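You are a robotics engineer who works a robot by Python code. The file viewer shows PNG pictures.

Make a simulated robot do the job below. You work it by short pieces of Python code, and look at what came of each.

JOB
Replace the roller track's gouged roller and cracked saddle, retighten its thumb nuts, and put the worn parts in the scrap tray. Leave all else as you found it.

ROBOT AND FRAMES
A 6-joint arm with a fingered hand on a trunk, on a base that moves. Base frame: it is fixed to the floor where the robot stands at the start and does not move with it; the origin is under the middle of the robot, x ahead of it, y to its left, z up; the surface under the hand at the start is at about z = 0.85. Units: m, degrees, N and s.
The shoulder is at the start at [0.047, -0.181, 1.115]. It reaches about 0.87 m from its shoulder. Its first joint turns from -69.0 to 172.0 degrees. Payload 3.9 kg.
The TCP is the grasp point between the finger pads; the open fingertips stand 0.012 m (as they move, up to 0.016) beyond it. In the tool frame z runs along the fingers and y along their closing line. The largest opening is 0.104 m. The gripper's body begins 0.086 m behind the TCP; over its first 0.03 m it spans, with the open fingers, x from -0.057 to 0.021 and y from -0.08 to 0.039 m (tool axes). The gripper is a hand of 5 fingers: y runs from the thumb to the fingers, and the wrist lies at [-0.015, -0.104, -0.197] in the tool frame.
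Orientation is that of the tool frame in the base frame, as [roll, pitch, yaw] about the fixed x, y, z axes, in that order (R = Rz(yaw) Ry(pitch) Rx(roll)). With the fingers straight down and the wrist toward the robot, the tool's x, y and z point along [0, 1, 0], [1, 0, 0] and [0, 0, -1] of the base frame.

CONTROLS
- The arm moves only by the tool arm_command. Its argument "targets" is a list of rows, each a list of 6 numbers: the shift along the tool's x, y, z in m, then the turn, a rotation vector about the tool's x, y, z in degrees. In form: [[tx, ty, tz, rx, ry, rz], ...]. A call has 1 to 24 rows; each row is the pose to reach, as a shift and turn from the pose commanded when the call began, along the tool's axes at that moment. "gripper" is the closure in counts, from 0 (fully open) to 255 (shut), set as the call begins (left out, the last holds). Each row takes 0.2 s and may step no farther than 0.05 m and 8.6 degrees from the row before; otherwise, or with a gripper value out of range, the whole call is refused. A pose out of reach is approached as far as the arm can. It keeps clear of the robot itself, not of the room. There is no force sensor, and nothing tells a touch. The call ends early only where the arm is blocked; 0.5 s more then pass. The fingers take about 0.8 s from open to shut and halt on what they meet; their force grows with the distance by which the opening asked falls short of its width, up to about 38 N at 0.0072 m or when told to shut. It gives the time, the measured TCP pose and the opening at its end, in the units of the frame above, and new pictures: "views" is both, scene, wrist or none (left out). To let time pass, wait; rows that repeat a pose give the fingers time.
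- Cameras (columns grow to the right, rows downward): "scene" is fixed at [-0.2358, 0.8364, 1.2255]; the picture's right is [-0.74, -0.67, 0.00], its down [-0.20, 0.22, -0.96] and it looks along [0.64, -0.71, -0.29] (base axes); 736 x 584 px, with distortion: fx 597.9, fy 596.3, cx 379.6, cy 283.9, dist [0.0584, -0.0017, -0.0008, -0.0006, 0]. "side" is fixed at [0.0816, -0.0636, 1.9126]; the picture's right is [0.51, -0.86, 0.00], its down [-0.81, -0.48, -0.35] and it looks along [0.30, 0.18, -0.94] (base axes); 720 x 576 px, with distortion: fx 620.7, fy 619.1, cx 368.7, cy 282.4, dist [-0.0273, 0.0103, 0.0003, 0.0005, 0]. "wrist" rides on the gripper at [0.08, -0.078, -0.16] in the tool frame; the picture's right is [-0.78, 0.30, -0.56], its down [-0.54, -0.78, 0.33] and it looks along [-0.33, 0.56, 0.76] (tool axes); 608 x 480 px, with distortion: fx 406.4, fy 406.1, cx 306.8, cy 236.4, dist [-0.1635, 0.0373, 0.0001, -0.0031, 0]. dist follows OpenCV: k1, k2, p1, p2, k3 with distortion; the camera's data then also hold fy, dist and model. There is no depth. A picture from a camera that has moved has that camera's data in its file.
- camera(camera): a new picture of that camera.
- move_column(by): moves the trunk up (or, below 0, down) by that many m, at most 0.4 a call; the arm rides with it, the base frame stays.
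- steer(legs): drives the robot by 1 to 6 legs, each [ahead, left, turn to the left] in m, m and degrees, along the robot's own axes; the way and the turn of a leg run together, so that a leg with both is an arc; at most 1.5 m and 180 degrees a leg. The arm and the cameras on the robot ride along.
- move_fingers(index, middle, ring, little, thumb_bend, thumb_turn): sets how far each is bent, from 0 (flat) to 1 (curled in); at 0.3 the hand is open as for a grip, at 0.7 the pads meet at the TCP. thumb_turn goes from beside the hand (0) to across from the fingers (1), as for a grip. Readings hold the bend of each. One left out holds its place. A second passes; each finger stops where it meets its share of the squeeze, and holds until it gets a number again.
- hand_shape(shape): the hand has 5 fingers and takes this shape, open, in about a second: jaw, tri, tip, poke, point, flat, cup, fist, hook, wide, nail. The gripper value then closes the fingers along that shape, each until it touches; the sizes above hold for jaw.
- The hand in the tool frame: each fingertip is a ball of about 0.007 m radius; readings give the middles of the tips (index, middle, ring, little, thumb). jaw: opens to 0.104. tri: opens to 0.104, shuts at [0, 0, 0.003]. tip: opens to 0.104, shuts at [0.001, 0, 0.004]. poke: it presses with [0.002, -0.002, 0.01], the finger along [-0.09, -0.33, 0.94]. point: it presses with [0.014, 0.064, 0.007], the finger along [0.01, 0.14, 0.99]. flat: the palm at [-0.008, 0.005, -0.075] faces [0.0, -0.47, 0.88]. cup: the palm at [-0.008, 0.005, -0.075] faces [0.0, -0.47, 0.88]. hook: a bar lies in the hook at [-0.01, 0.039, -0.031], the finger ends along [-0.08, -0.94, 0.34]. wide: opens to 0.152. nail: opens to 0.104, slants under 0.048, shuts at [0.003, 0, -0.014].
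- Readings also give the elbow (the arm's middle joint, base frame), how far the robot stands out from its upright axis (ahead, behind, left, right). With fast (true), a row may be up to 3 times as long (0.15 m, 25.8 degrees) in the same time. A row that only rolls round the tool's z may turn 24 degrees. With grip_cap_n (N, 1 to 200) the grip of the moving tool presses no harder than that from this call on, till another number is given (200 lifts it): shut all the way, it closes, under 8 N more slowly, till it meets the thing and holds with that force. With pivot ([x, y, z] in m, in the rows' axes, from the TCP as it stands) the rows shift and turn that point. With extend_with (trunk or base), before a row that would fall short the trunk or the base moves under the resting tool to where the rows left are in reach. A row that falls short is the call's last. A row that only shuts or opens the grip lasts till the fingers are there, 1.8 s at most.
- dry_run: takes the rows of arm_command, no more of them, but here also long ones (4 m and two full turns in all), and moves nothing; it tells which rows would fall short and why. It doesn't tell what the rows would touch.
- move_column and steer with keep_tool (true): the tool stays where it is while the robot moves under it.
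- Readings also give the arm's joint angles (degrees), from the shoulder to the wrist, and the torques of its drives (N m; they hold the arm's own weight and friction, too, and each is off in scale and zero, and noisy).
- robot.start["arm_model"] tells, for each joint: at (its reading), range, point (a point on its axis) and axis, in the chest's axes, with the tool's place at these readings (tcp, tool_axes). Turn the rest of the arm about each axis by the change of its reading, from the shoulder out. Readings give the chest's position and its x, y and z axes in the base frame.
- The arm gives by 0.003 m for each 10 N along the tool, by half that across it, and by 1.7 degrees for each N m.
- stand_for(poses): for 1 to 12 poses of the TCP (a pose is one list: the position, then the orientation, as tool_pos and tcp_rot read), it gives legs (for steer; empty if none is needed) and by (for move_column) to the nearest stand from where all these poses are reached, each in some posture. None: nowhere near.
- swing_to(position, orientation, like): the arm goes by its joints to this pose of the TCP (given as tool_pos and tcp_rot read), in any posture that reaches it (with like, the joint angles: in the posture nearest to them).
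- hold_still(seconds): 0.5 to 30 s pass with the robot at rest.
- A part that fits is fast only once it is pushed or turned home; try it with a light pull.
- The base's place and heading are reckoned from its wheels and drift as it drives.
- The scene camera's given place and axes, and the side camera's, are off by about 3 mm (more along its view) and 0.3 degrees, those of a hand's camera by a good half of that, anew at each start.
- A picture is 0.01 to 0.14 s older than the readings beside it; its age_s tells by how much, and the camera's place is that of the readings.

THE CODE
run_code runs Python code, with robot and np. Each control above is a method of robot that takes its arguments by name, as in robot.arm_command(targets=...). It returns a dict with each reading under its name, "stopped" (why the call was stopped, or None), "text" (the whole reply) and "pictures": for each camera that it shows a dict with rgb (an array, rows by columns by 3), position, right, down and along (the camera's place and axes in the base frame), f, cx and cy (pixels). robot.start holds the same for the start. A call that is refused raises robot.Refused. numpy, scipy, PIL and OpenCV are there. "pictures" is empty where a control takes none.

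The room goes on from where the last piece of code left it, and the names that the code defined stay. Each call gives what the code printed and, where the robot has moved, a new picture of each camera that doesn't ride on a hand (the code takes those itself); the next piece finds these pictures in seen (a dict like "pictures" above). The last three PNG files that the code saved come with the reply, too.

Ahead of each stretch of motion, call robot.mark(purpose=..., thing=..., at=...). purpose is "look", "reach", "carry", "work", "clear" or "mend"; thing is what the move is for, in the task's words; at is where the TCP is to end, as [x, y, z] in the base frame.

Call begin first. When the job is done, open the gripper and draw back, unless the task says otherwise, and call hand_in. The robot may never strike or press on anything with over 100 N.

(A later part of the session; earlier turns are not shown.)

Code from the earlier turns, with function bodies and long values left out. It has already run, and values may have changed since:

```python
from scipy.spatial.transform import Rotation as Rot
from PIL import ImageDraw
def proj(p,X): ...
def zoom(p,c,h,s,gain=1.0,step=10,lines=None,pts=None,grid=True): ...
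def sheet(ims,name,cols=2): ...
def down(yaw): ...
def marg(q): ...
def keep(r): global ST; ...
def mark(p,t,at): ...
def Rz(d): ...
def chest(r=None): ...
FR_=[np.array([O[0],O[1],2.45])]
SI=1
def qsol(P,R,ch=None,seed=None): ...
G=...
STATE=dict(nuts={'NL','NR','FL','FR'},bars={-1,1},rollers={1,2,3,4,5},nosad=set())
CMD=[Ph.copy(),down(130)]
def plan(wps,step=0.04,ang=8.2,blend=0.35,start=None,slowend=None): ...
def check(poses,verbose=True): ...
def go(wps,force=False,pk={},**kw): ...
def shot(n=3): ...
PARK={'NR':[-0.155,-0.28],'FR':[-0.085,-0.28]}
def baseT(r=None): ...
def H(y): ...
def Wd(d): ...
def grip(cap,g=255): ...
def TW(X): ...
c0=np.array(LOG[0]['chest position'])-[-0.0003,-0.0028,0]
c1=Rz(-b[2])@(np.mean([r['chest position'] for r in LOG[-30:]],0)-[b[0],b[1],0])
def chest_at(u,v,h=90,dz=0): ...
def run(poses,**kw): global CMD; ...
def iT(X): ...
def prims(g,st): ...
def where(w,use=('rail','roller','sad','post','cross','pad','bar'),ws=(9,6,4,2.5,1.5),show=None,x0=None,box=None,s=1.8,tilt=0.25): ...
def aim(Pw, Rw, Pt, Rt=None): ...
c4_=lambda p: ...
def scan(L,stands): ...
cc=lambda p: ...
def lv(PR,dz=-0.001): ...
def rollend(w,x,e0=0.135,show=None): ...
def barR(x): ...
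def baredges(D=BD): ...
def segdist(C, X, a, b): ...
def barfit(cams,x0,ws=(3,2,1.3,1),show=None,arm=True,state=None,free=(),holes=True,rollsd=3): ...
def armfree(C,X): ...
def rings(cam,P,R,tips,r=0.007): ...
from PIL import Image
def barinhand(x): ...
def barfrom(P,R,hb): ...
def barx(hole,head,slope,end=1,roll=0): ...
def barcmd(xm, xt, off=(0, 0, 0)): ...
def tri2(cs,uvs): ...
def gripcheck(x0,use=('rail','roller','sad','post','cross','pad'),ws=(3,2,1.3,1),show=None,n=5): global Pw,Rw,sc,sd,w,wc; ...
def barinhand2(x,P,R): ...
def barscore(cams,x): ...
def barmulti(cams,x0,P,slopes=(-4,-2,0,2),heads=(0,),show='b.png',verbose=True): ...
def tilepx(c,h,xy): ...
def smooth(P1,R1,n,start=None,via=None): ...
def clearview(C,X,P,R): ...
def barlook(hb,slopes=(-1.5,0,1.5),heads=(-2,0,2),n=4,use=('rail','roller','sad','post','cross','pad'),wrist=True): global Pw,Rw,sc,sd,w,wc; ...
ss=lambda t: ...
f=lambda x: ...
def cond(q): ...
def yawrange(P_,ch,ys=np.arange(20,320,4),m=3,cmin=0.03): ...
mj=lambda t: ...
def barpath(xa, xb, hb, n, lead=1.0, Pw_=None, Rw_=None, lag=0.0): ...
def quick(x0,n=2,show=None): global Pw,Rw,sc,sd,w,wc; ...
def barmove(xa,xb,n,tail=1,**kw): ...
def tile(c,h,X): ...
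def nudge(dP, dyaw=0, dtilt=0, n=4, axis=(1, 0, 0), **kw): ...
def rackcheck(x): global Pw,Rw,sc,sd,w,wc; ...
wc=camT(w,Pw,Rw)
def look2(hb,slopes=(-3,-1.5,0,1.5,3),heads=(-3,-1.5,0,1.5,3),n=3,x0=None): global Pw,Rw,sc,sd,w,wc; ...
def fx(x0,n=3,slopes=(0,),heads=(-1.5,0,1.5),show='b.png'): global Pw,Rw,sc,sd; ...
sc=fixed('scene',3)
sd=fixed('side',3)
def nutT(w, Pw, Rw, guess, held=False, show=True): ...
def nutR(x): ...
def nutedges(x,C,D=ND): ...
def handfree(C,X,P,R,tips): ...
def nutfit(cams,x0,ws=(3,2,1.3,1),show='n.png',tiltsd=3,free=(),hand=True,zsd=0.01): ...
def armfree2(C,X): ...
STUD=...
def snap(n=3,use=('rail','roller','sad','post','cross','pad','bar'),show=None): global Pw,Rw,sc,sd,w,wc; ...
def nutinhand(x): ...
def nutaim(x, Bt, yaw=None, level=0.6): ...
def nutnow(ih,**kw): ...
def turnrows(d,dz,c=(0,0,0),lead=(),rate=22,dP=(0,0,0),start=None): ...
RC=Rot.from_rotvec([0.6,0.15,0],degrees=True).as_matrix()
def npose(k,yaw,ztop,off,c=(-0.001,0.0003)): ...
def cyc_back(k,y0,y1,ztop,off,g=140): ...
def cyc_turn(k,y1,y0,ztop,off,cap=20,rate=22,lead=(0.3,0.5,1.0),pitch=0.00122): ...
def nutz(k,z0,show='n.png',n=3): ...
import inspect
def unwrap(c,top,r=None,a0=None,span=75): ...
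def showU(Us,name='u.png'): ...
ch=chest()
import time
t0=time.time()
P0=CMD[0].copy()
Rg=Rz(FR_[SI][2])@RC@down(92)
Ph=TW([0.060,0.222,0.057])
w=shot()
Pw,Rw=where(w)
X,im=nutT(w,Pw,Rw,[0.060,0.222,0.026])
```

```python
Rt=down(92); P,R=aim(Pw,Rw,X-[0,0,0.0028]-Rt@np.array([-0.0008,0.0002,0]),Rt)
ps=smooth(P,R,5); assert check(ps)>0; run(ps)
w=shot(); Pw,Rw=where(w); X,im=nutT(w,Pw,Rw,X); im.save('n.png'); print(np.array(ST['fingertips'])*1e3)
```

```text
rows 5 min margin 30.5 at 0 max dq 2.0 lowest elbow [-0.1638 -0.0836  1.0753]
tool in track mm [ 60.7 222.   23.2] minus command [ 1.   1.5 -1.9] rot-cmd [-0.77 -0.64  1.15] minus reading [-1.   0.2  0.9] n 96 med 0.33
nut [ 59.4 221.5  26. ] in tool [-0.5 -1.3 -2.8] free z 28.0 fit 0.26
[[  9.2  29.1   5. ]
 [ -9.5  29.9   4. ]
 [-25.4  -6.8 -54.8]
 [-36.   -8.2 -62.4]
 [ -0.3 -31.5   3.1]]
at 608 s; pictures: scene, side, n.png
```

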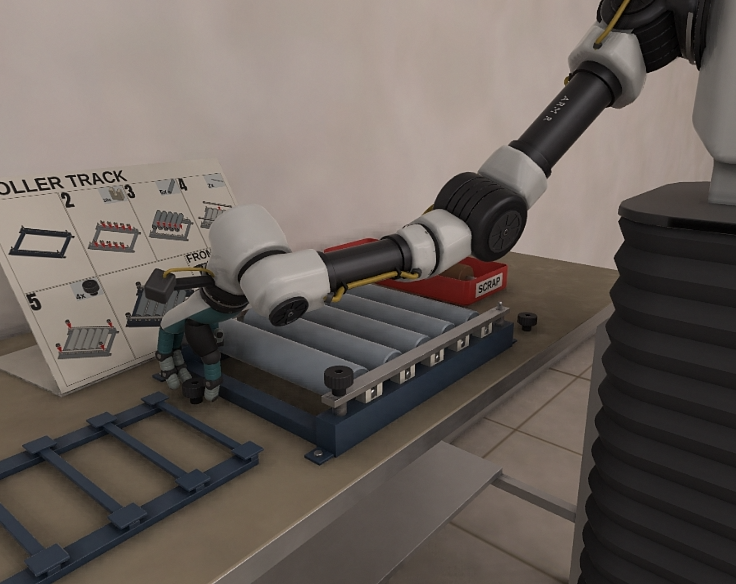

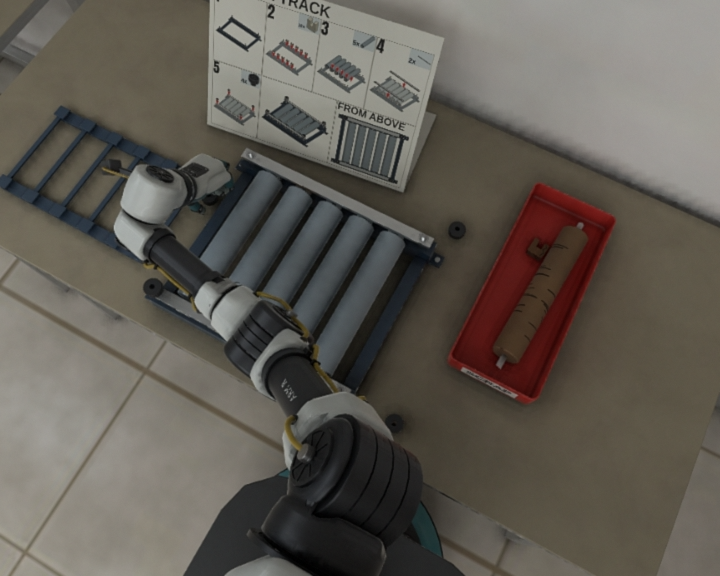

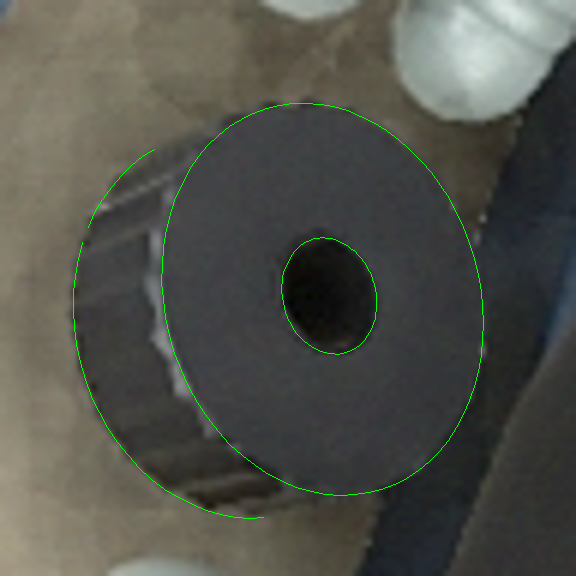

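```python
grip(20); snap(); xn,B=nutfit([sc,sd,wc],np.r_[X,0,0]); ih=nutinhand(xn); print(ih[0]*1e3,ih[1],ST['grip_width'],np.array(ST['fingertips'])[[0,1,4]]*1e3)
```

```text
tool in track mm [ 60.1 221.9  24. ] minus command [ 0.4  1.4 -1.1] rot-cmd [-0.83 -0.61  1.05] minus reading [-1.1  0.5  0.3] n 96 med 0.24
nut top [ 61.09 221.95  26.54] bottom [ 60.09 222.25   0.56] tilt [0.7 2.2] n [63, 25, 58] med 0.2 {}
[-0.0224  1.0256 -2.5191] [-0.0147  0.0426 -0.999 ] 0.0223 [[  9.   17.9   4.5]
 [ -8.9  18.3   3.3]
 [  0.6 -19.8   2.9]]
at 610 s; pictures: scene, side, n.png
```

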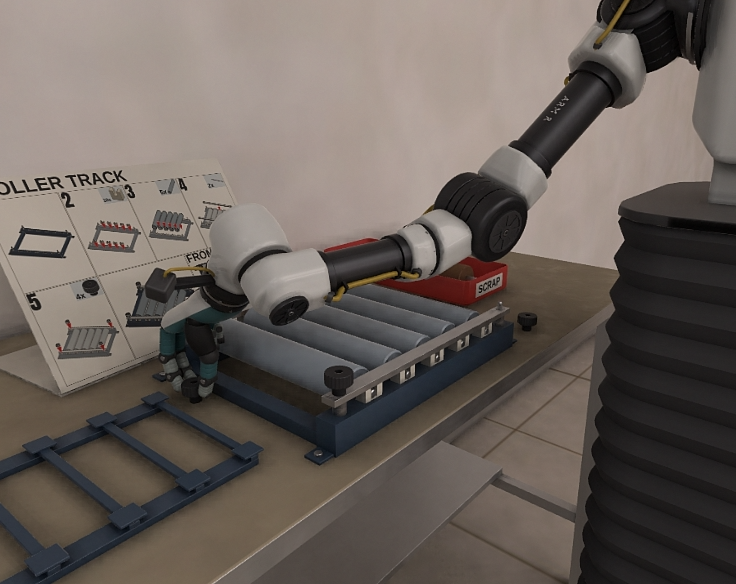

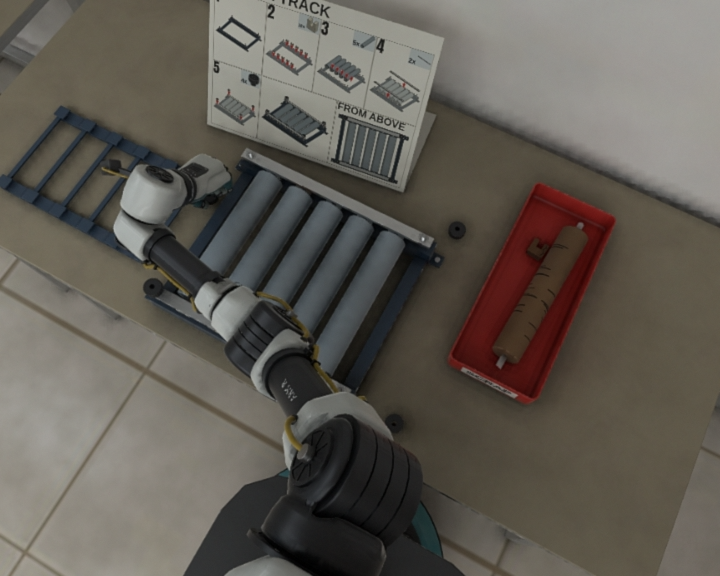

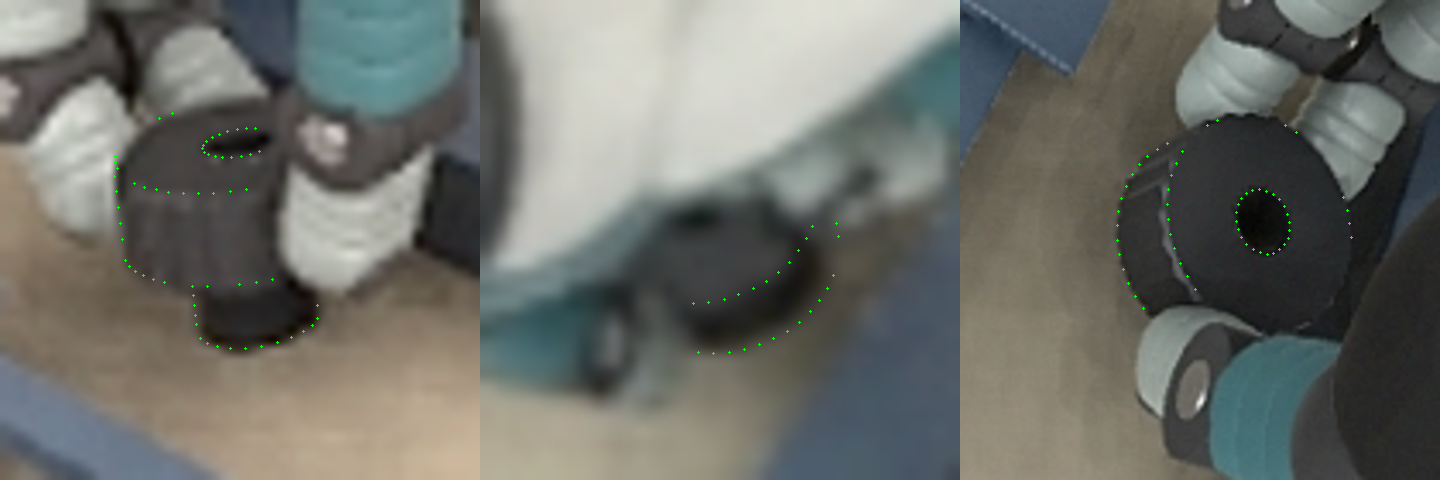

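```python
P,R=nutaim(xn,STUD['FL']+[0,0,0.005],yaw=200); mark('carry','far left thumb nut',P-[0,0,0.0135])
R0=CMD[1]; P0=CMD[0].copy(); Rm=lambda s:R0@Rot.from_rotvec(Rot.from_matrix(R0.T@R).as_rotvec()*s).as_matrix()
wps=[(P0+[0,0,0.012],R0,0.012),(P0+[0,0,0.05],Rm(0.15)),(np.r_[(P0+0.3*(P-P0))[:2],P[2]+0.008],Rm(0.5)),(P+[0,0,0.008],Rm(0.92)),(P,R,0.008)]
ps=plan(wps); print(len(ps),check(ps)); print(np.array([iT(p) for p,_ in ps]).round(3))
```

```text
rows 16 min margin 32.6 at 2 max dq 15.0 lowest elbow [-0.1356 -0.1175  1.0647]
16 32.585642571062436
[[0.06  0.22  0.029]
 [0.06  0.22  0.043]
 [0.06  0.22  0.061]
 [0.062 0.22  0.076]
 [0.067 0.217 0.085]
 [0.073 0.214 0.094]
 [0.079 0.211 0.102]
 [0.085 0.209 0.11 ]
 [0.093 0.205 0.114]
 [0.104 0.199 0.115]
 [0.116 0.194 0.115]
 [0.127 0.188 0.115]
 [0.139 0.182 0.115]
 [0.149 0.178 0.114]
 [0.152 0.176 0.109]
 [0.152 0.176 0.107]]
at 610 s; pictures: none, as the robot has not moved
```

```python
run(ps); snap(); xn,B=nutnow(ih); ih=nutinhand(xn); print('off stud',((B-STUD['FL'])*1e3).round(1),ih[0]*1e3,ih[1]); Image.fromarray(w['rgb'].astype(np.uint8)).save('w.png')
```

```text
tool in track mm [149.6 179.2 107.3] minus command [-2.5  3.2  0.7] rot-cmd [-0.51 -0.56  0.51] minus reading [-1.4 -1.5  0.2] n 418 med 0.47
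nut top [149.95 180.88 108.98] bottom [149.92 181.08  82.98] tilt [0.5 0.1] n [57, 47, 58] med 0.31 {}
off stud [-2.2  3.2  6. ] [-0.9269  1.4873 -1.6644] [ 0.0009 -0.0023 -1.    ]
at 614 s; pictures: scene, side, n.png, w.png
```

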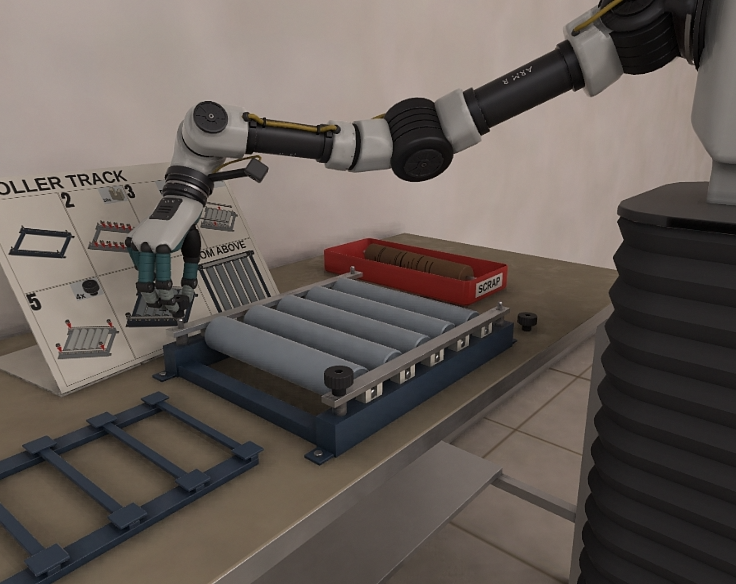

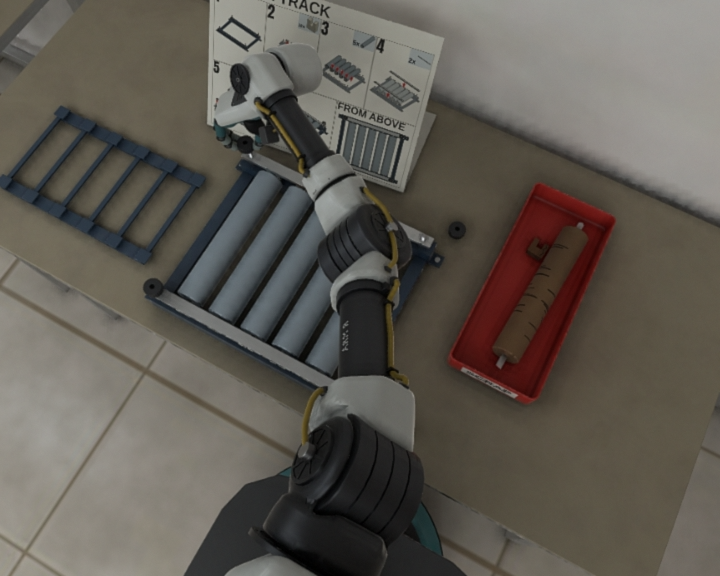

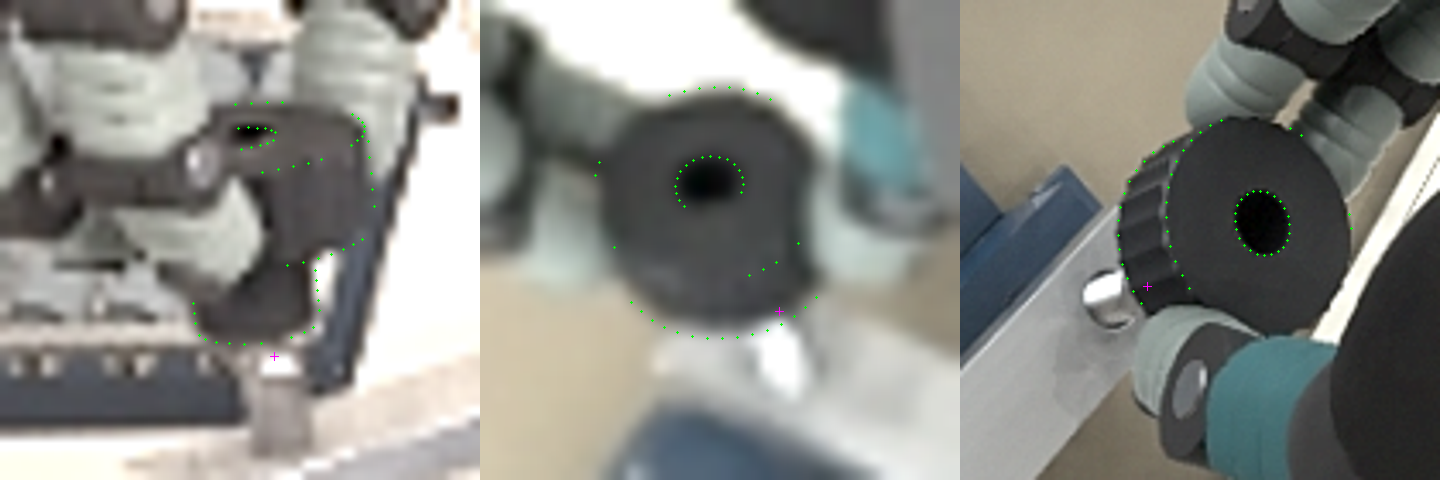

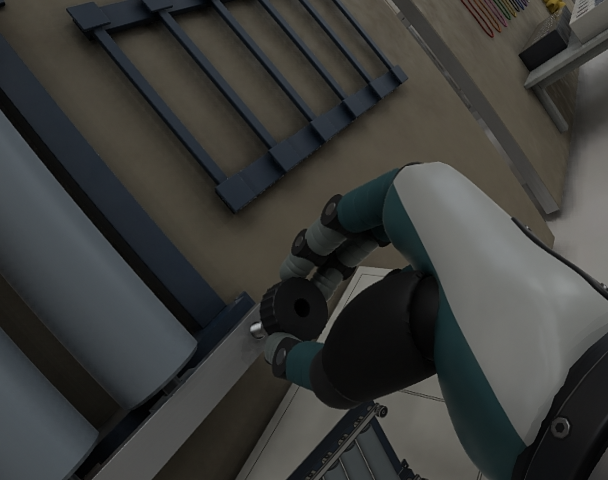

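```python
def studview(k,name='s.png',rs=0.004,S=None):
    S=STUD[k] if S is None else S; ims=[]
    for c in (sc,sd,wc):
        ctr=proj(c,S-[0,0,0.004]); h=max(int(0.018*c['f']/np.linalg.norm(c['position']-S)),6); s_=240/h; im=zoom(c,ctr,h,s_,1.5,grid=False); d=ImageDraw.Draw(im); x0_,y0_=int(ctr[0]-h),int(ctr[1]-h)
        a=np.radians(np.arange(0,360,12))
        for z,col in ((S[2],(255,0,255)),(0.0643,(0,255,0))):
            for u_,v_ in proj(c,np.c_[S[0]+rs*np.cos(a),S[1]+rs*np.sin(a),z+0*a]):
                u_,v_=(u_-x0_+.5)*s_,(v_-y0_+.5)*s_; d.ellipse([u_-1.2,v_-1.2,u_+1.2,v_+1.2],fill=col)
        ims.append(im)
    sheet(ims,name,cols=3)
studview('FL')
```

```text
at 614 s; pictures: s.png
```

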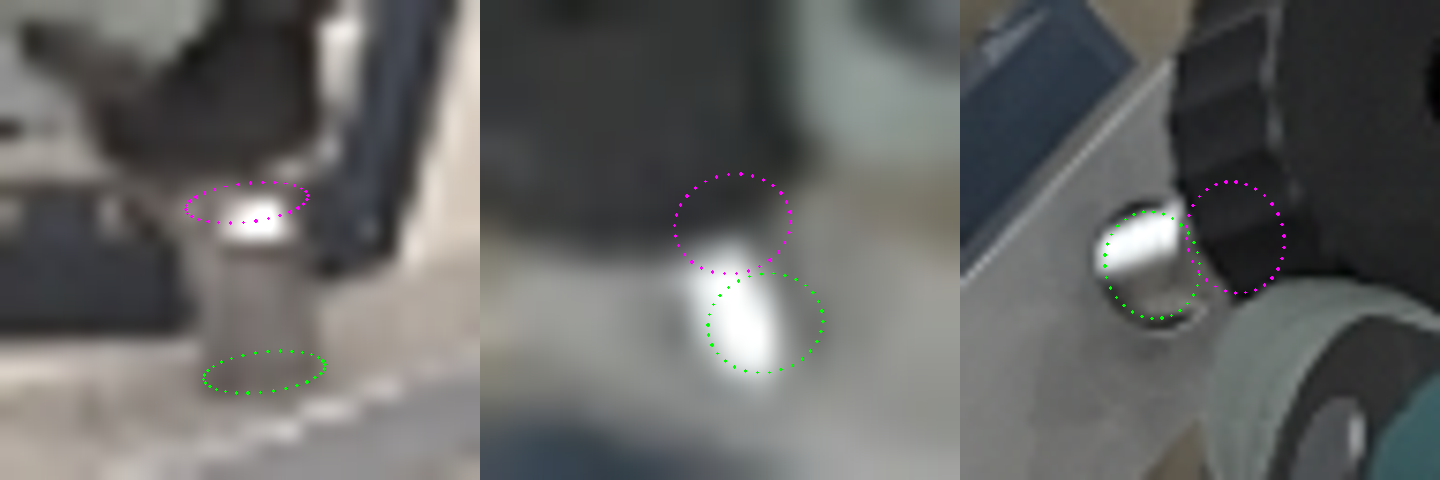

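```python
d=STUD['FL']+[0,0,0.0015]-B; d[:2]*=0.9
run(smooth(CMD[0]+Wd(d),CMD[1],3)); snap(); xn,B=nutnow(ih); ih=nutinhand(xn); print('off stud',((B-STUD['FL'])*1e3).round(1),ih[0]*1e3,ih[1])
```

```text
tool in track mm [152.7 175.5 103.4] minus command [-1.3  2.4  1.3] rot-cmd [-0.55 -0.63  0.52] minus reading [-2.2 -0.4  1.4] n 419 med 0.48
nut top [152.95 177.16 105.01] bottom [153.73 177.24  79.02] tilt [ 0.2 -1.7] n [59, 48, 57] med 0.36 {}
off stud [ 1.6 -0.7  2. ] [-0.8092  1.4903 -1.6112] [ 0.0279  0.0118 -0.9995]
at 615 s; pictures: scene, side, n.png
```

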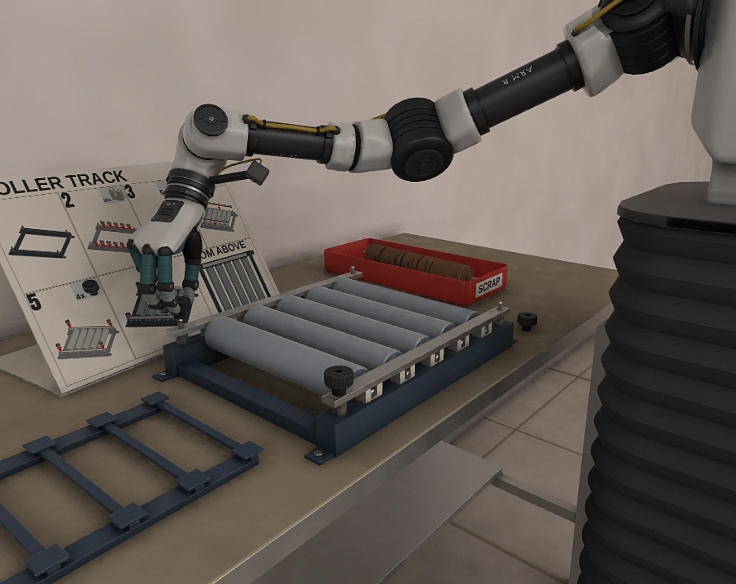

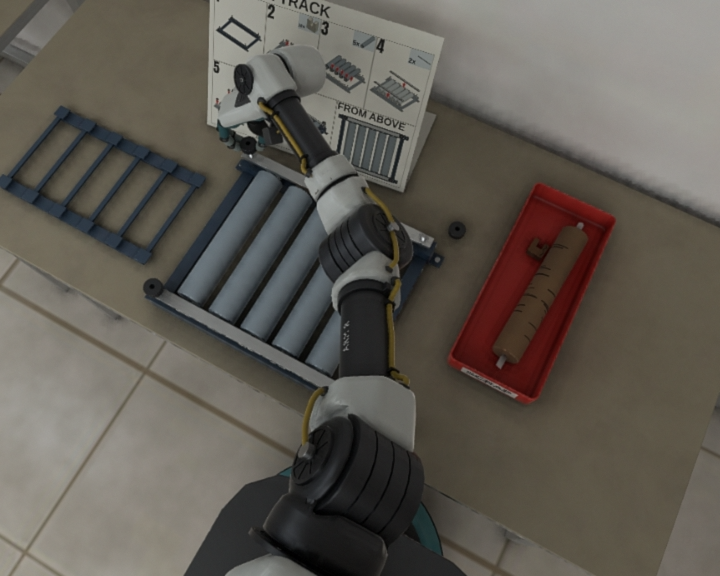

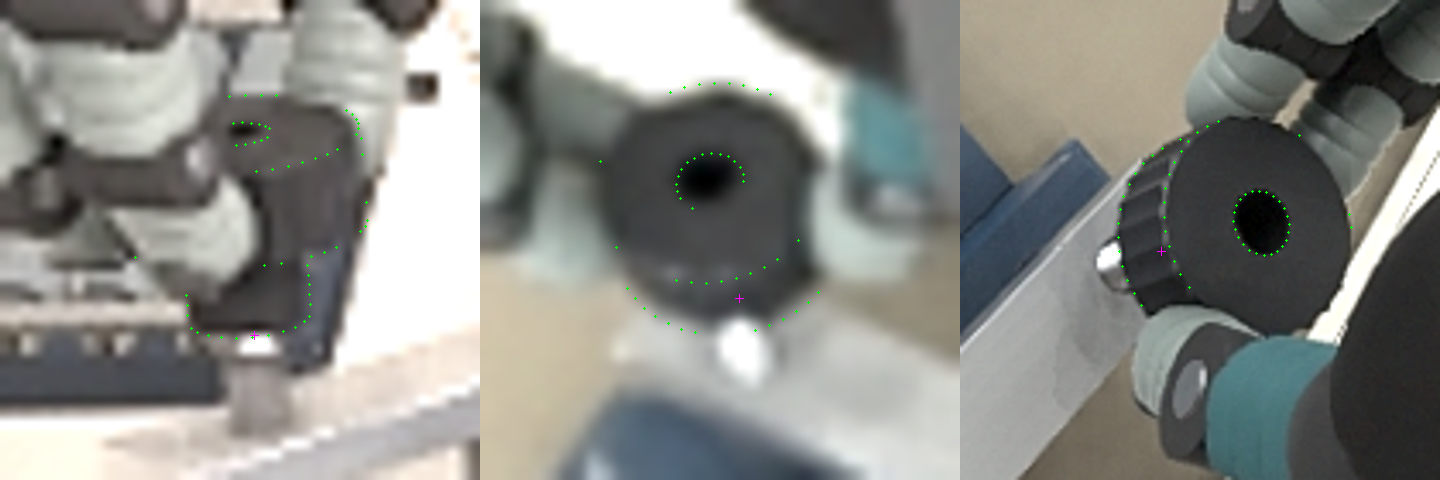

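```python
P0=CMD[0].copy(); d=Wd(np.array([-0.0007,0.0004,0]))
ps=[(P0+d*s+[0,0,-z*1e-3],CMD[1]) for s,z in ((1,0.8),(1,2.5),(1,5),(1,8),(1,10.5),(1,11.6))]
run(ps); snap(); xn,B=nutnow(ih); print('off stud',((B-STUD['FL'])*1e3).round(1),nutinhand(xn)[0]*1e3,ST['joint torques'])
```

```text
tool in track mm [151.5 176.   91.6] minus command [-1.9  2.5  1. ] rot-cmd [-0.47 -0.39  0.56] minus reading [-3.   0.5  1.5] n 412 med 0.41
nut top [151.99 177.54  94.09] bottom [151.97 177.91  68.09] tilt [0.8 0.1] n [52, 58, 58] med 0.34 {}
off stud [-0.1  0.  -8.9] [-0.9968  1.3036 -2.5288] [8.49, 10.03, -0.74, 4.5, -0.77, 0.5, 0.09]
at 616 s; pictures: scene, side, n.png
```

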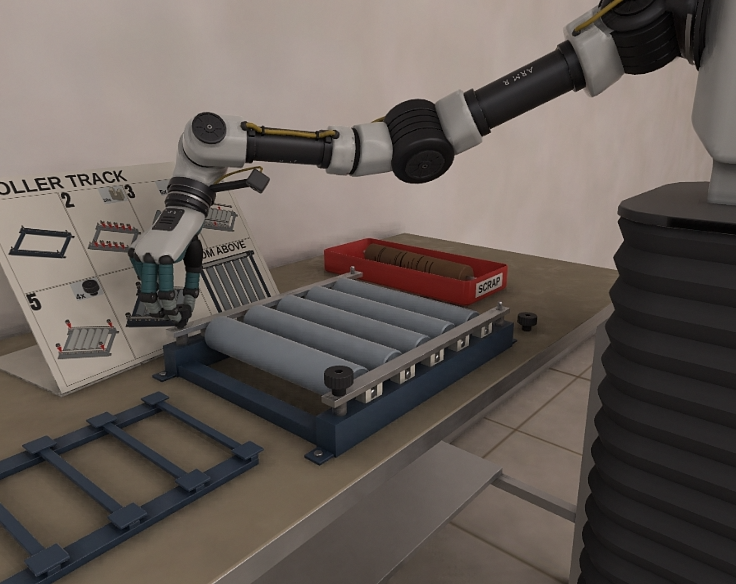

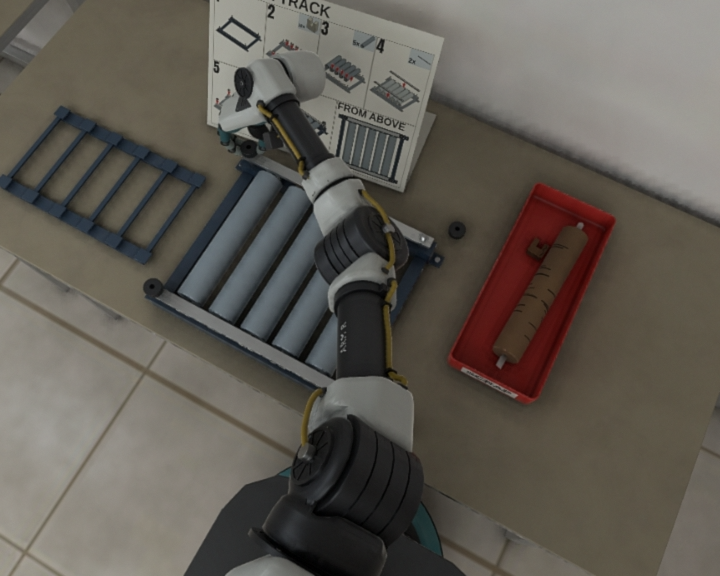

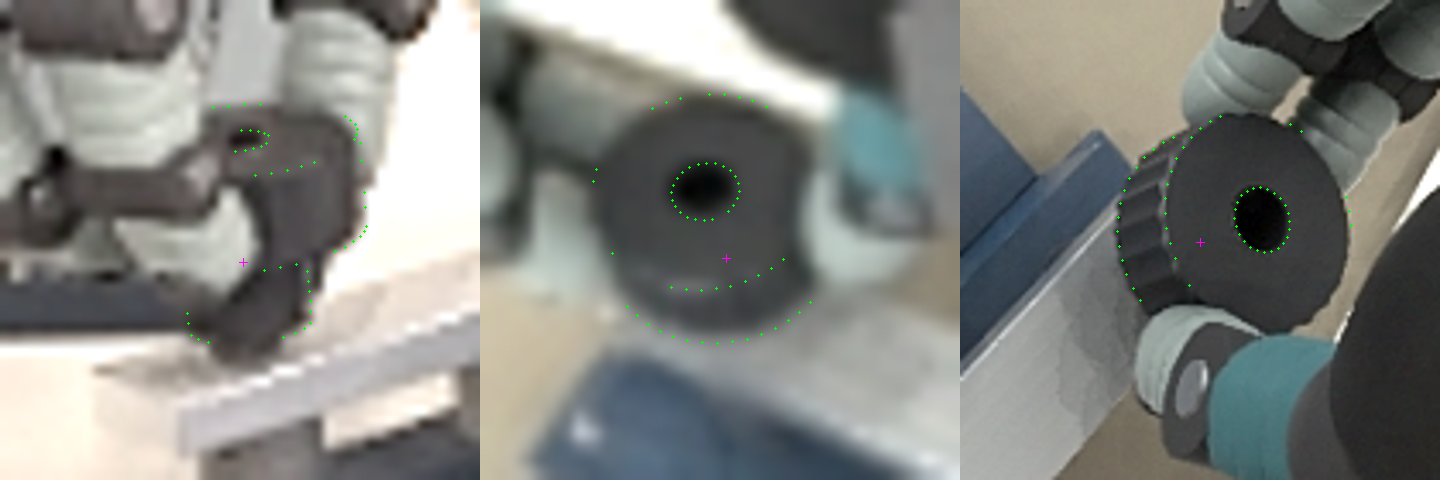

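```python
ih=nutinhand(xn); mark('work','far left thumb nut',CMD[0])
ps=turnrows(-138,0.0005,ih[0]*0.8,dP=Wd(np.array([-0.0015,0.0008,0]))); print(len(ps),check(ps)); run(ps)
zt=nutz('FL',0.0937); print(np.degrees(np.arctan2(Rw[1,0],Rw[0,0])))
```

```text
rows 8 min margin 25.5 at 6 max dq 34.0 lowest elbow [-0.0736 -0.1546  1.0877]
8 25.465777056823157
t 618.6 nut top [151.85 178.15  93.92] in tool [-1.1  0.9 -3.8] tool-cmd [-0.1  2.7 -1. ] yaw lag 0.93 tq [-0.88, 0.35, 0.25] w 0.0223 tips x [ 7.7 -9.6 -2.8]
62.00758867633767
at 619 s; pictures: scene, side, n.png
```

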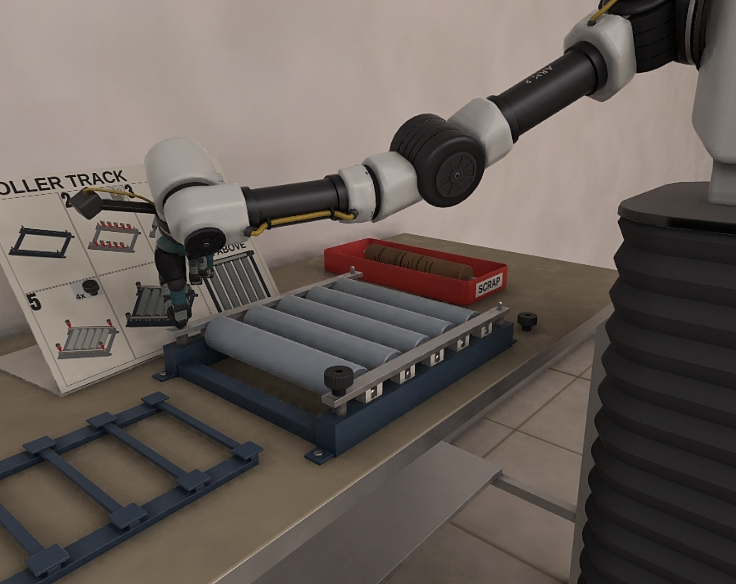

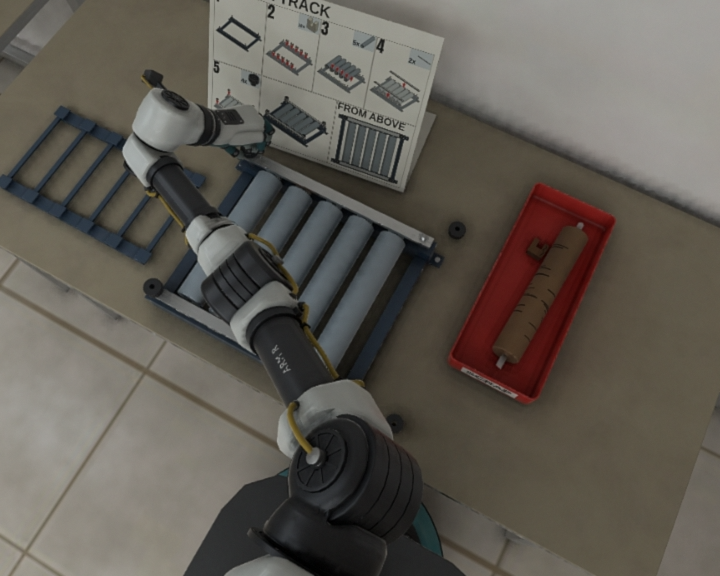

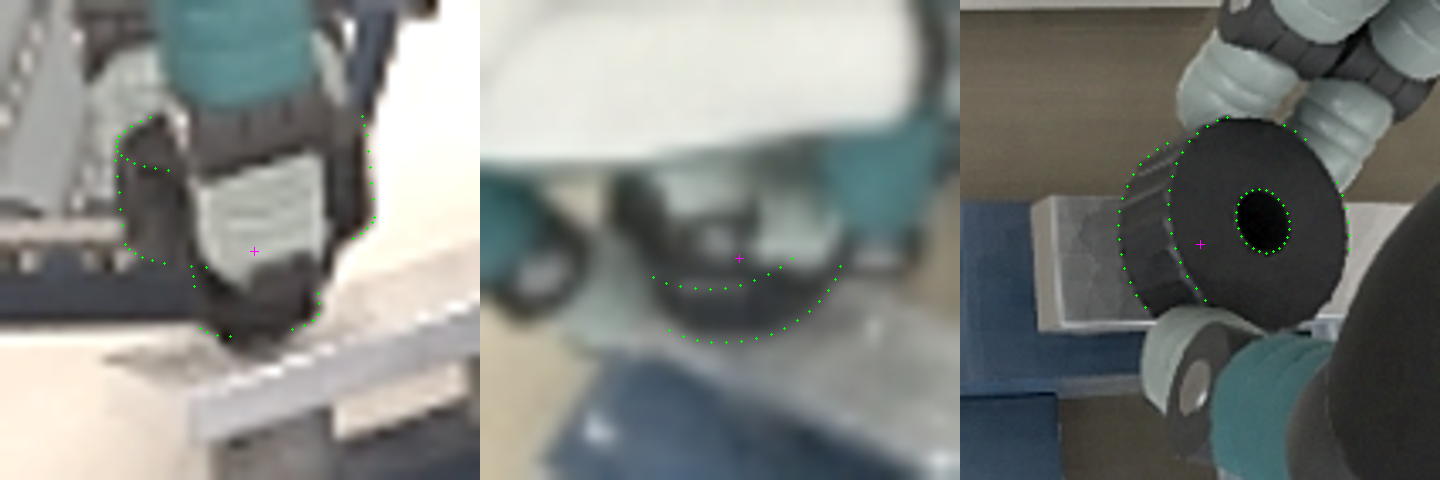

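```python
off=np.array([0.0012,-0.0024]); ch=chest()
for y in (44,50,56,62,200,204,208,212):
    P,R=npose('FL',y,0.092,off); q=qsol(P,R[None],ch); print(y,q.round(0),marg(q).round(1),cond(q).round(3))
zt=0.0937
cyc_back('FL',62,202,zt-0.0005,off); cyc_turn('FL',202,58,zt-0.0005,off,cap=20); zt=nutz('FL',zt-0.0005); tot=138+144
```

```text
44 [[nan nan nan nan nan nan nan]] [-99.] [0.]
50 [[nan nan nan nan nan nan nan]] [-99.] [0.]
56 [[ 55.  28.   0.  23. -21. -88. 102.]] [21.2] [0.027]
62 [[ 49.  28.   0.  34. -18. -90.  96.]] [25.3] [0.045]
200 [[ 33.  52.   0.  50.  71. -71. -54.]] [43.6] [0.041]
204 [[ 38.  51.   0.  45.  70. -74. -61.]] [40.6] [0.034]
208 [[ 44.  50.   0.  37.  68. -77. -69.]] [34.8] [0.023]
212 [[nan nan nan nan nan nan nan]] [-99.] [0.]
t 624.1 nut top [151.92 177.59  93.86] in tool [-2.3 -0.8 -3.8] tool-cmd [0.2 2.7 0.4] yaw lag 0.8 tq [-1.27, 0.8, 0.33] w 0.0218 tips x [ 7.4 -9.5 -1.1]
at 624 s; pictures: scene, side, n.png
```

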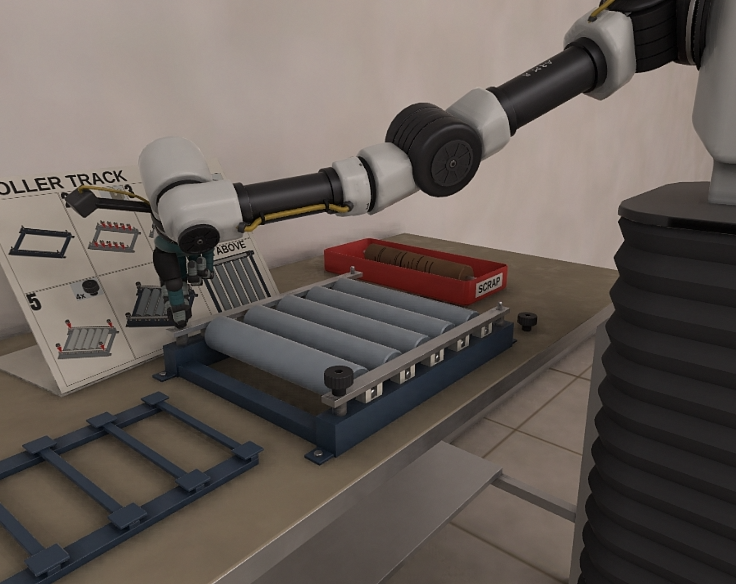

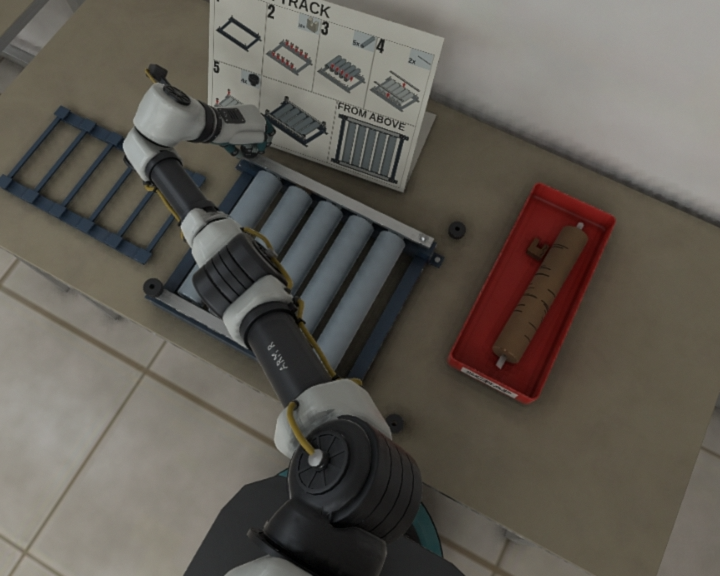

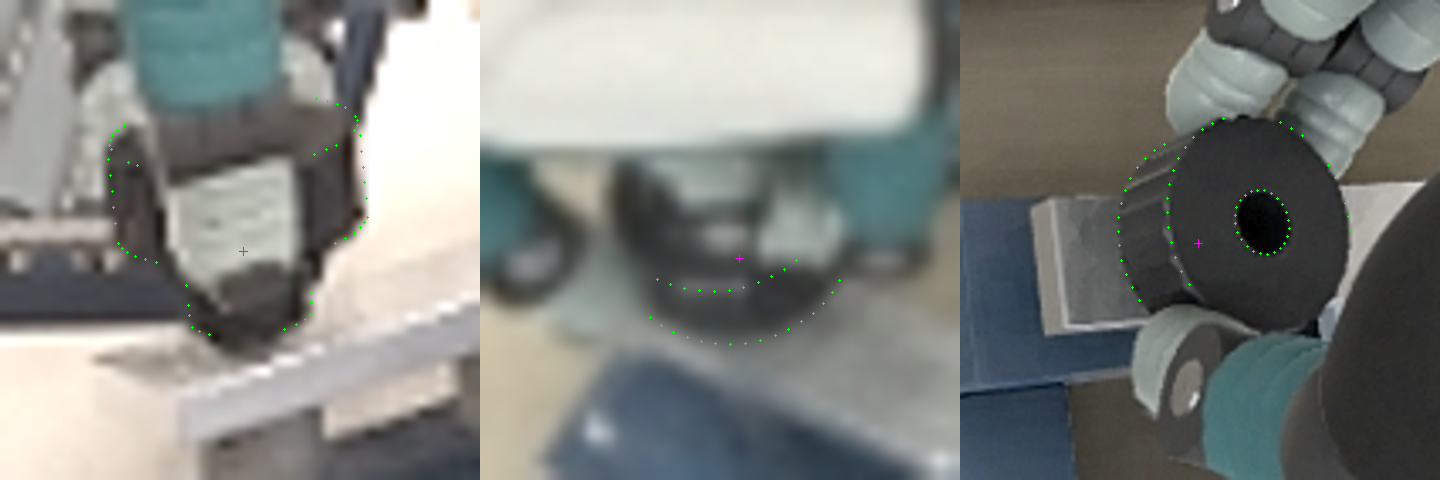

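```python
for i in range(2):
    ze=0.0944-0.00122*tot/360
    cyc_back('FL',58,202,ze-0.0008,off); cyc_turn('FL',202,58,ze-0.0008,off,cap=20); tot+=144; zt=nutz('FL',ze-0.0005); print('expected',94.4-1.22*tot/360)
    if zt>ze+0.0008: break
```

```text
t 629.7 nut top [151.94 177.72  93.27] in tool [-2.1 -0.7 -3.4] tool-cmd [0.1 2.6 0.8] yaw lag 0.7 tq [-0.95, 0.61, 0.33] w 0.0205 tips x [ 9.3 -9.3 -2.9]
expected 92.95633333333333
t 635.4 nut top [151.75 177.93  93.06] in tool [-2.8 -0.2 -4.8] tool-cmd [-0.2  3.8 -0.4] yaw lag 0.7 tq [-0.89, -0.2, 0.16] w 0.0238 tips x [ 8.7 -9.5 -1.5]
expected 92.46833333333333
at 635 s; pictures: scene, side, n.png
```

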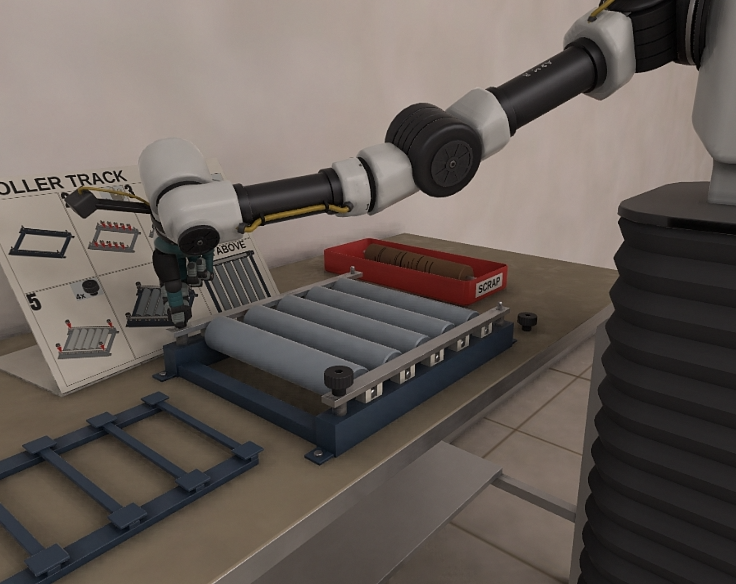

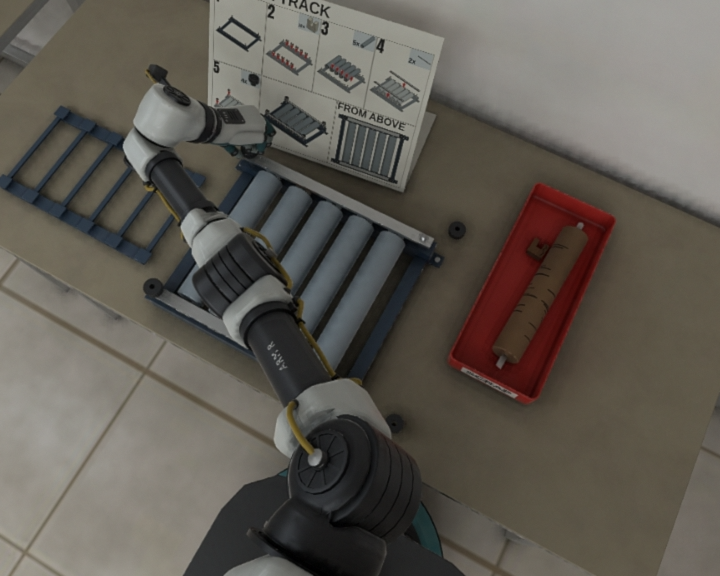

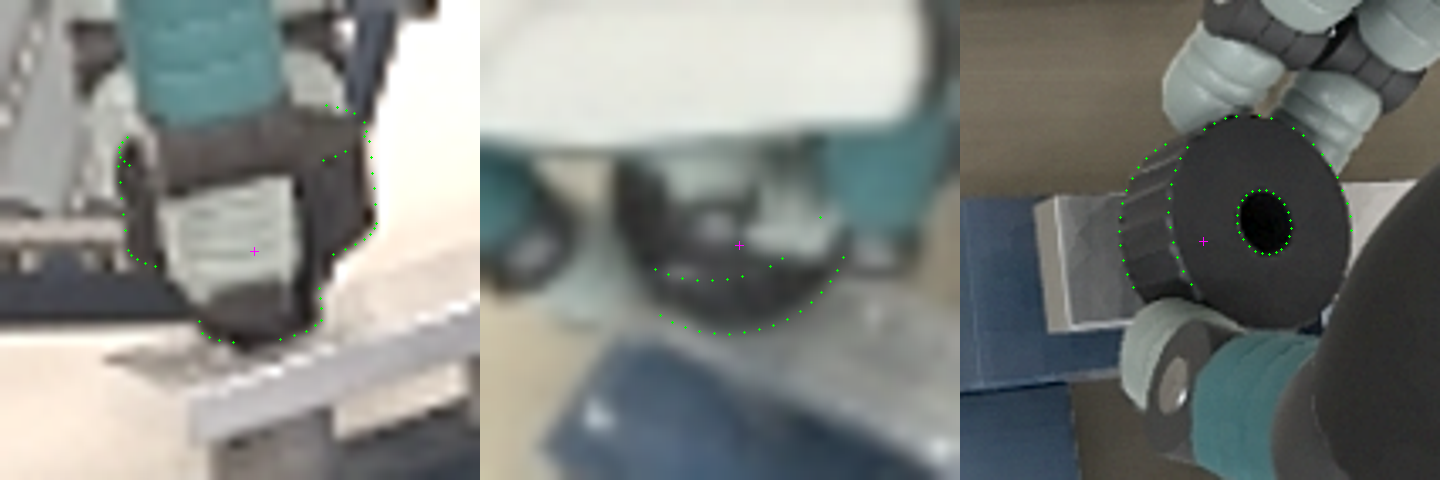

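```python
for i in range(3):
    ze=0.0944-0.00122*tot/360
    cyc_back('FL',58,202,ze-0.0005,off); cyc_turn('FL',202,58,ze-0.0005,off,cap=20); tot+=144; zt=nutz('FL',ze-0.0002); print(tot,'expected',94.4-1.22*tot/360)
    if zt>ze+0.001 or ST['fingertips'][4][0]<-0.007: break
```

```text
t 641.0 nut top [151.84 177.73  92.64] in tool [-1.8 -0.  -3.9] tool-cmd [-0.8  2.7  0.3] yaw lag 0.6 tq [-1.39, 0.75, 0.37] w 0.0219 tips x [ 9.  -8.8 -1.5]
714 expected 91.98033333333333
t 646.7 nut top [151.73 177.99  91.93] in tool [-1.7  0.1 -3.9] tool-cmd [-1.   2.9  0.1] yaw lag 0.9 tq [-1.07, 0.82, 0.29] w 0.0231 tips x [ 8.8 -8.1 -1.5]
858 expected 91.49233333333333
t 652.2 nut top [151.97 177.88  91.34] in tool [-2.4 -0.3 -3.5] tool-cmd [-0.   3.2  0.4] yaw lag 0.7 tq [-1.12, 0.94, 0.4] w 0.0219 tips x [ 8.7 -8.6 -3.6]
1002 expected 91.00433333333334
at 652 s; pictures: scene, side, n.png
```

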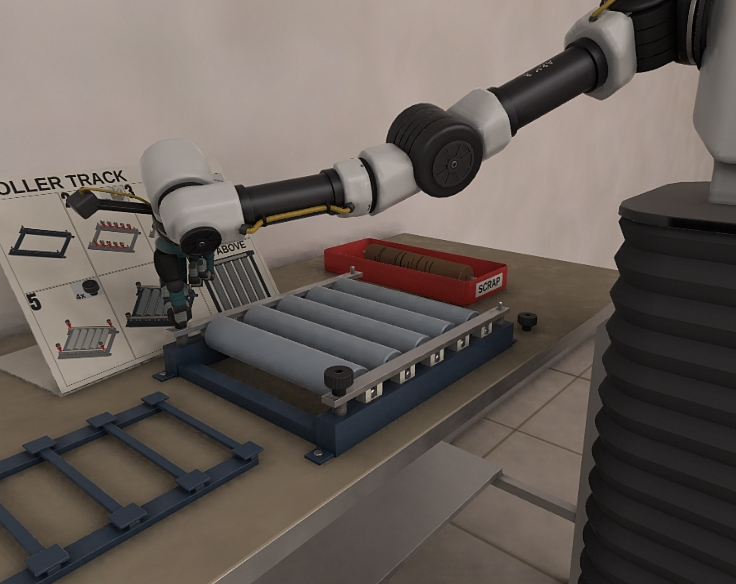

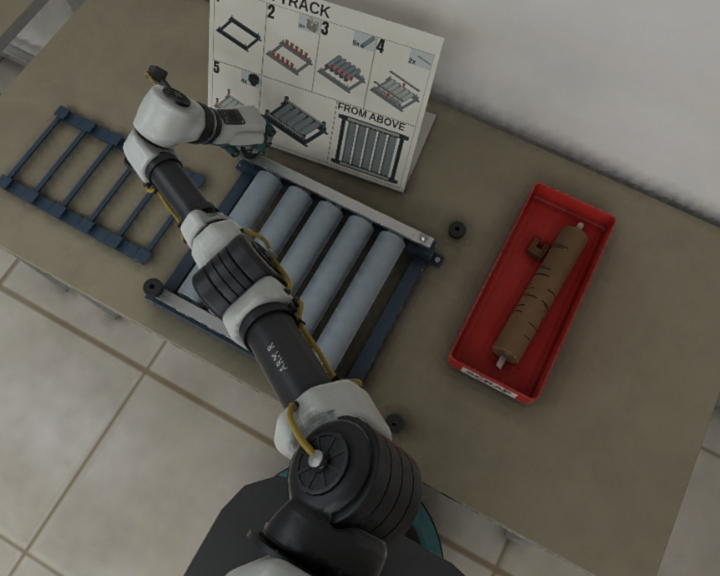

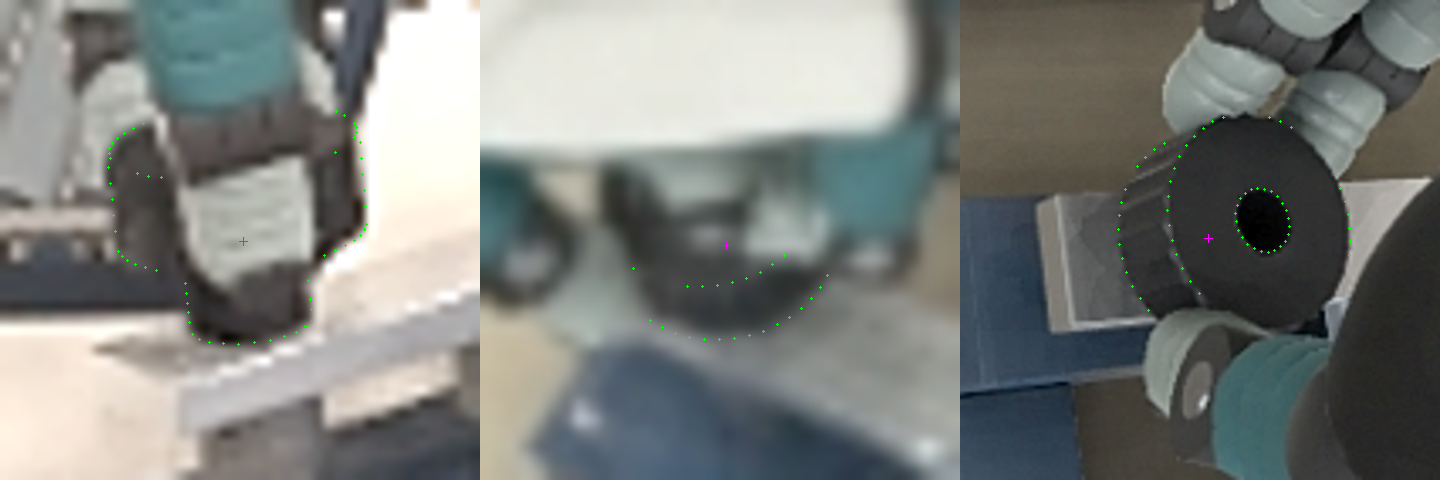

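```python
for cap in (20,30):
    ze=0.0944-0.00122*tot/360
    cyc_back('FL',58,202,ze-0.0005,off); cyc_turn('FL',202,58,ze-0.0005,off,cap=cap,rate=22 if cap==20 else 19); tot+=144; zt=nutz('FL',ze-0.0002,n=4); print(tot,'expected',94.4-1.22*tot/360)
    if ST['fingertips'][4][0]<-0.007: break
topFL=np.r_[0.1519,0.1778,0.0903]; U0=[unwrap(c,topFL) for c in (wc,)]; showU(U0)
```

```text
t 657.8 nut top [151.75 177.78  91.41] in tool [-3.2 -0.2 -3.4] tool-cmd [0. 4. 1.] yaw lag 0.6 tq [-0.66, -1.0, 0.05] w 0.0212 tips x [ 9.  -8.2  0.2]
1146 expected 90.51633333333334
t 663.5 nut top [151.95 177.94  90.67] in tool [-0.9 -1.4 -4.1] tool-cmd [0.1 1.5 0.1] yaw lag 0.5 tq [-1.02, 1.03, 0.4] w 0.0188 tips x [ 9.1 -8.4 -2.9]
1290 expected 90.02833333333334
at 664 s; pictures: scene, side, n.png, u.png
```

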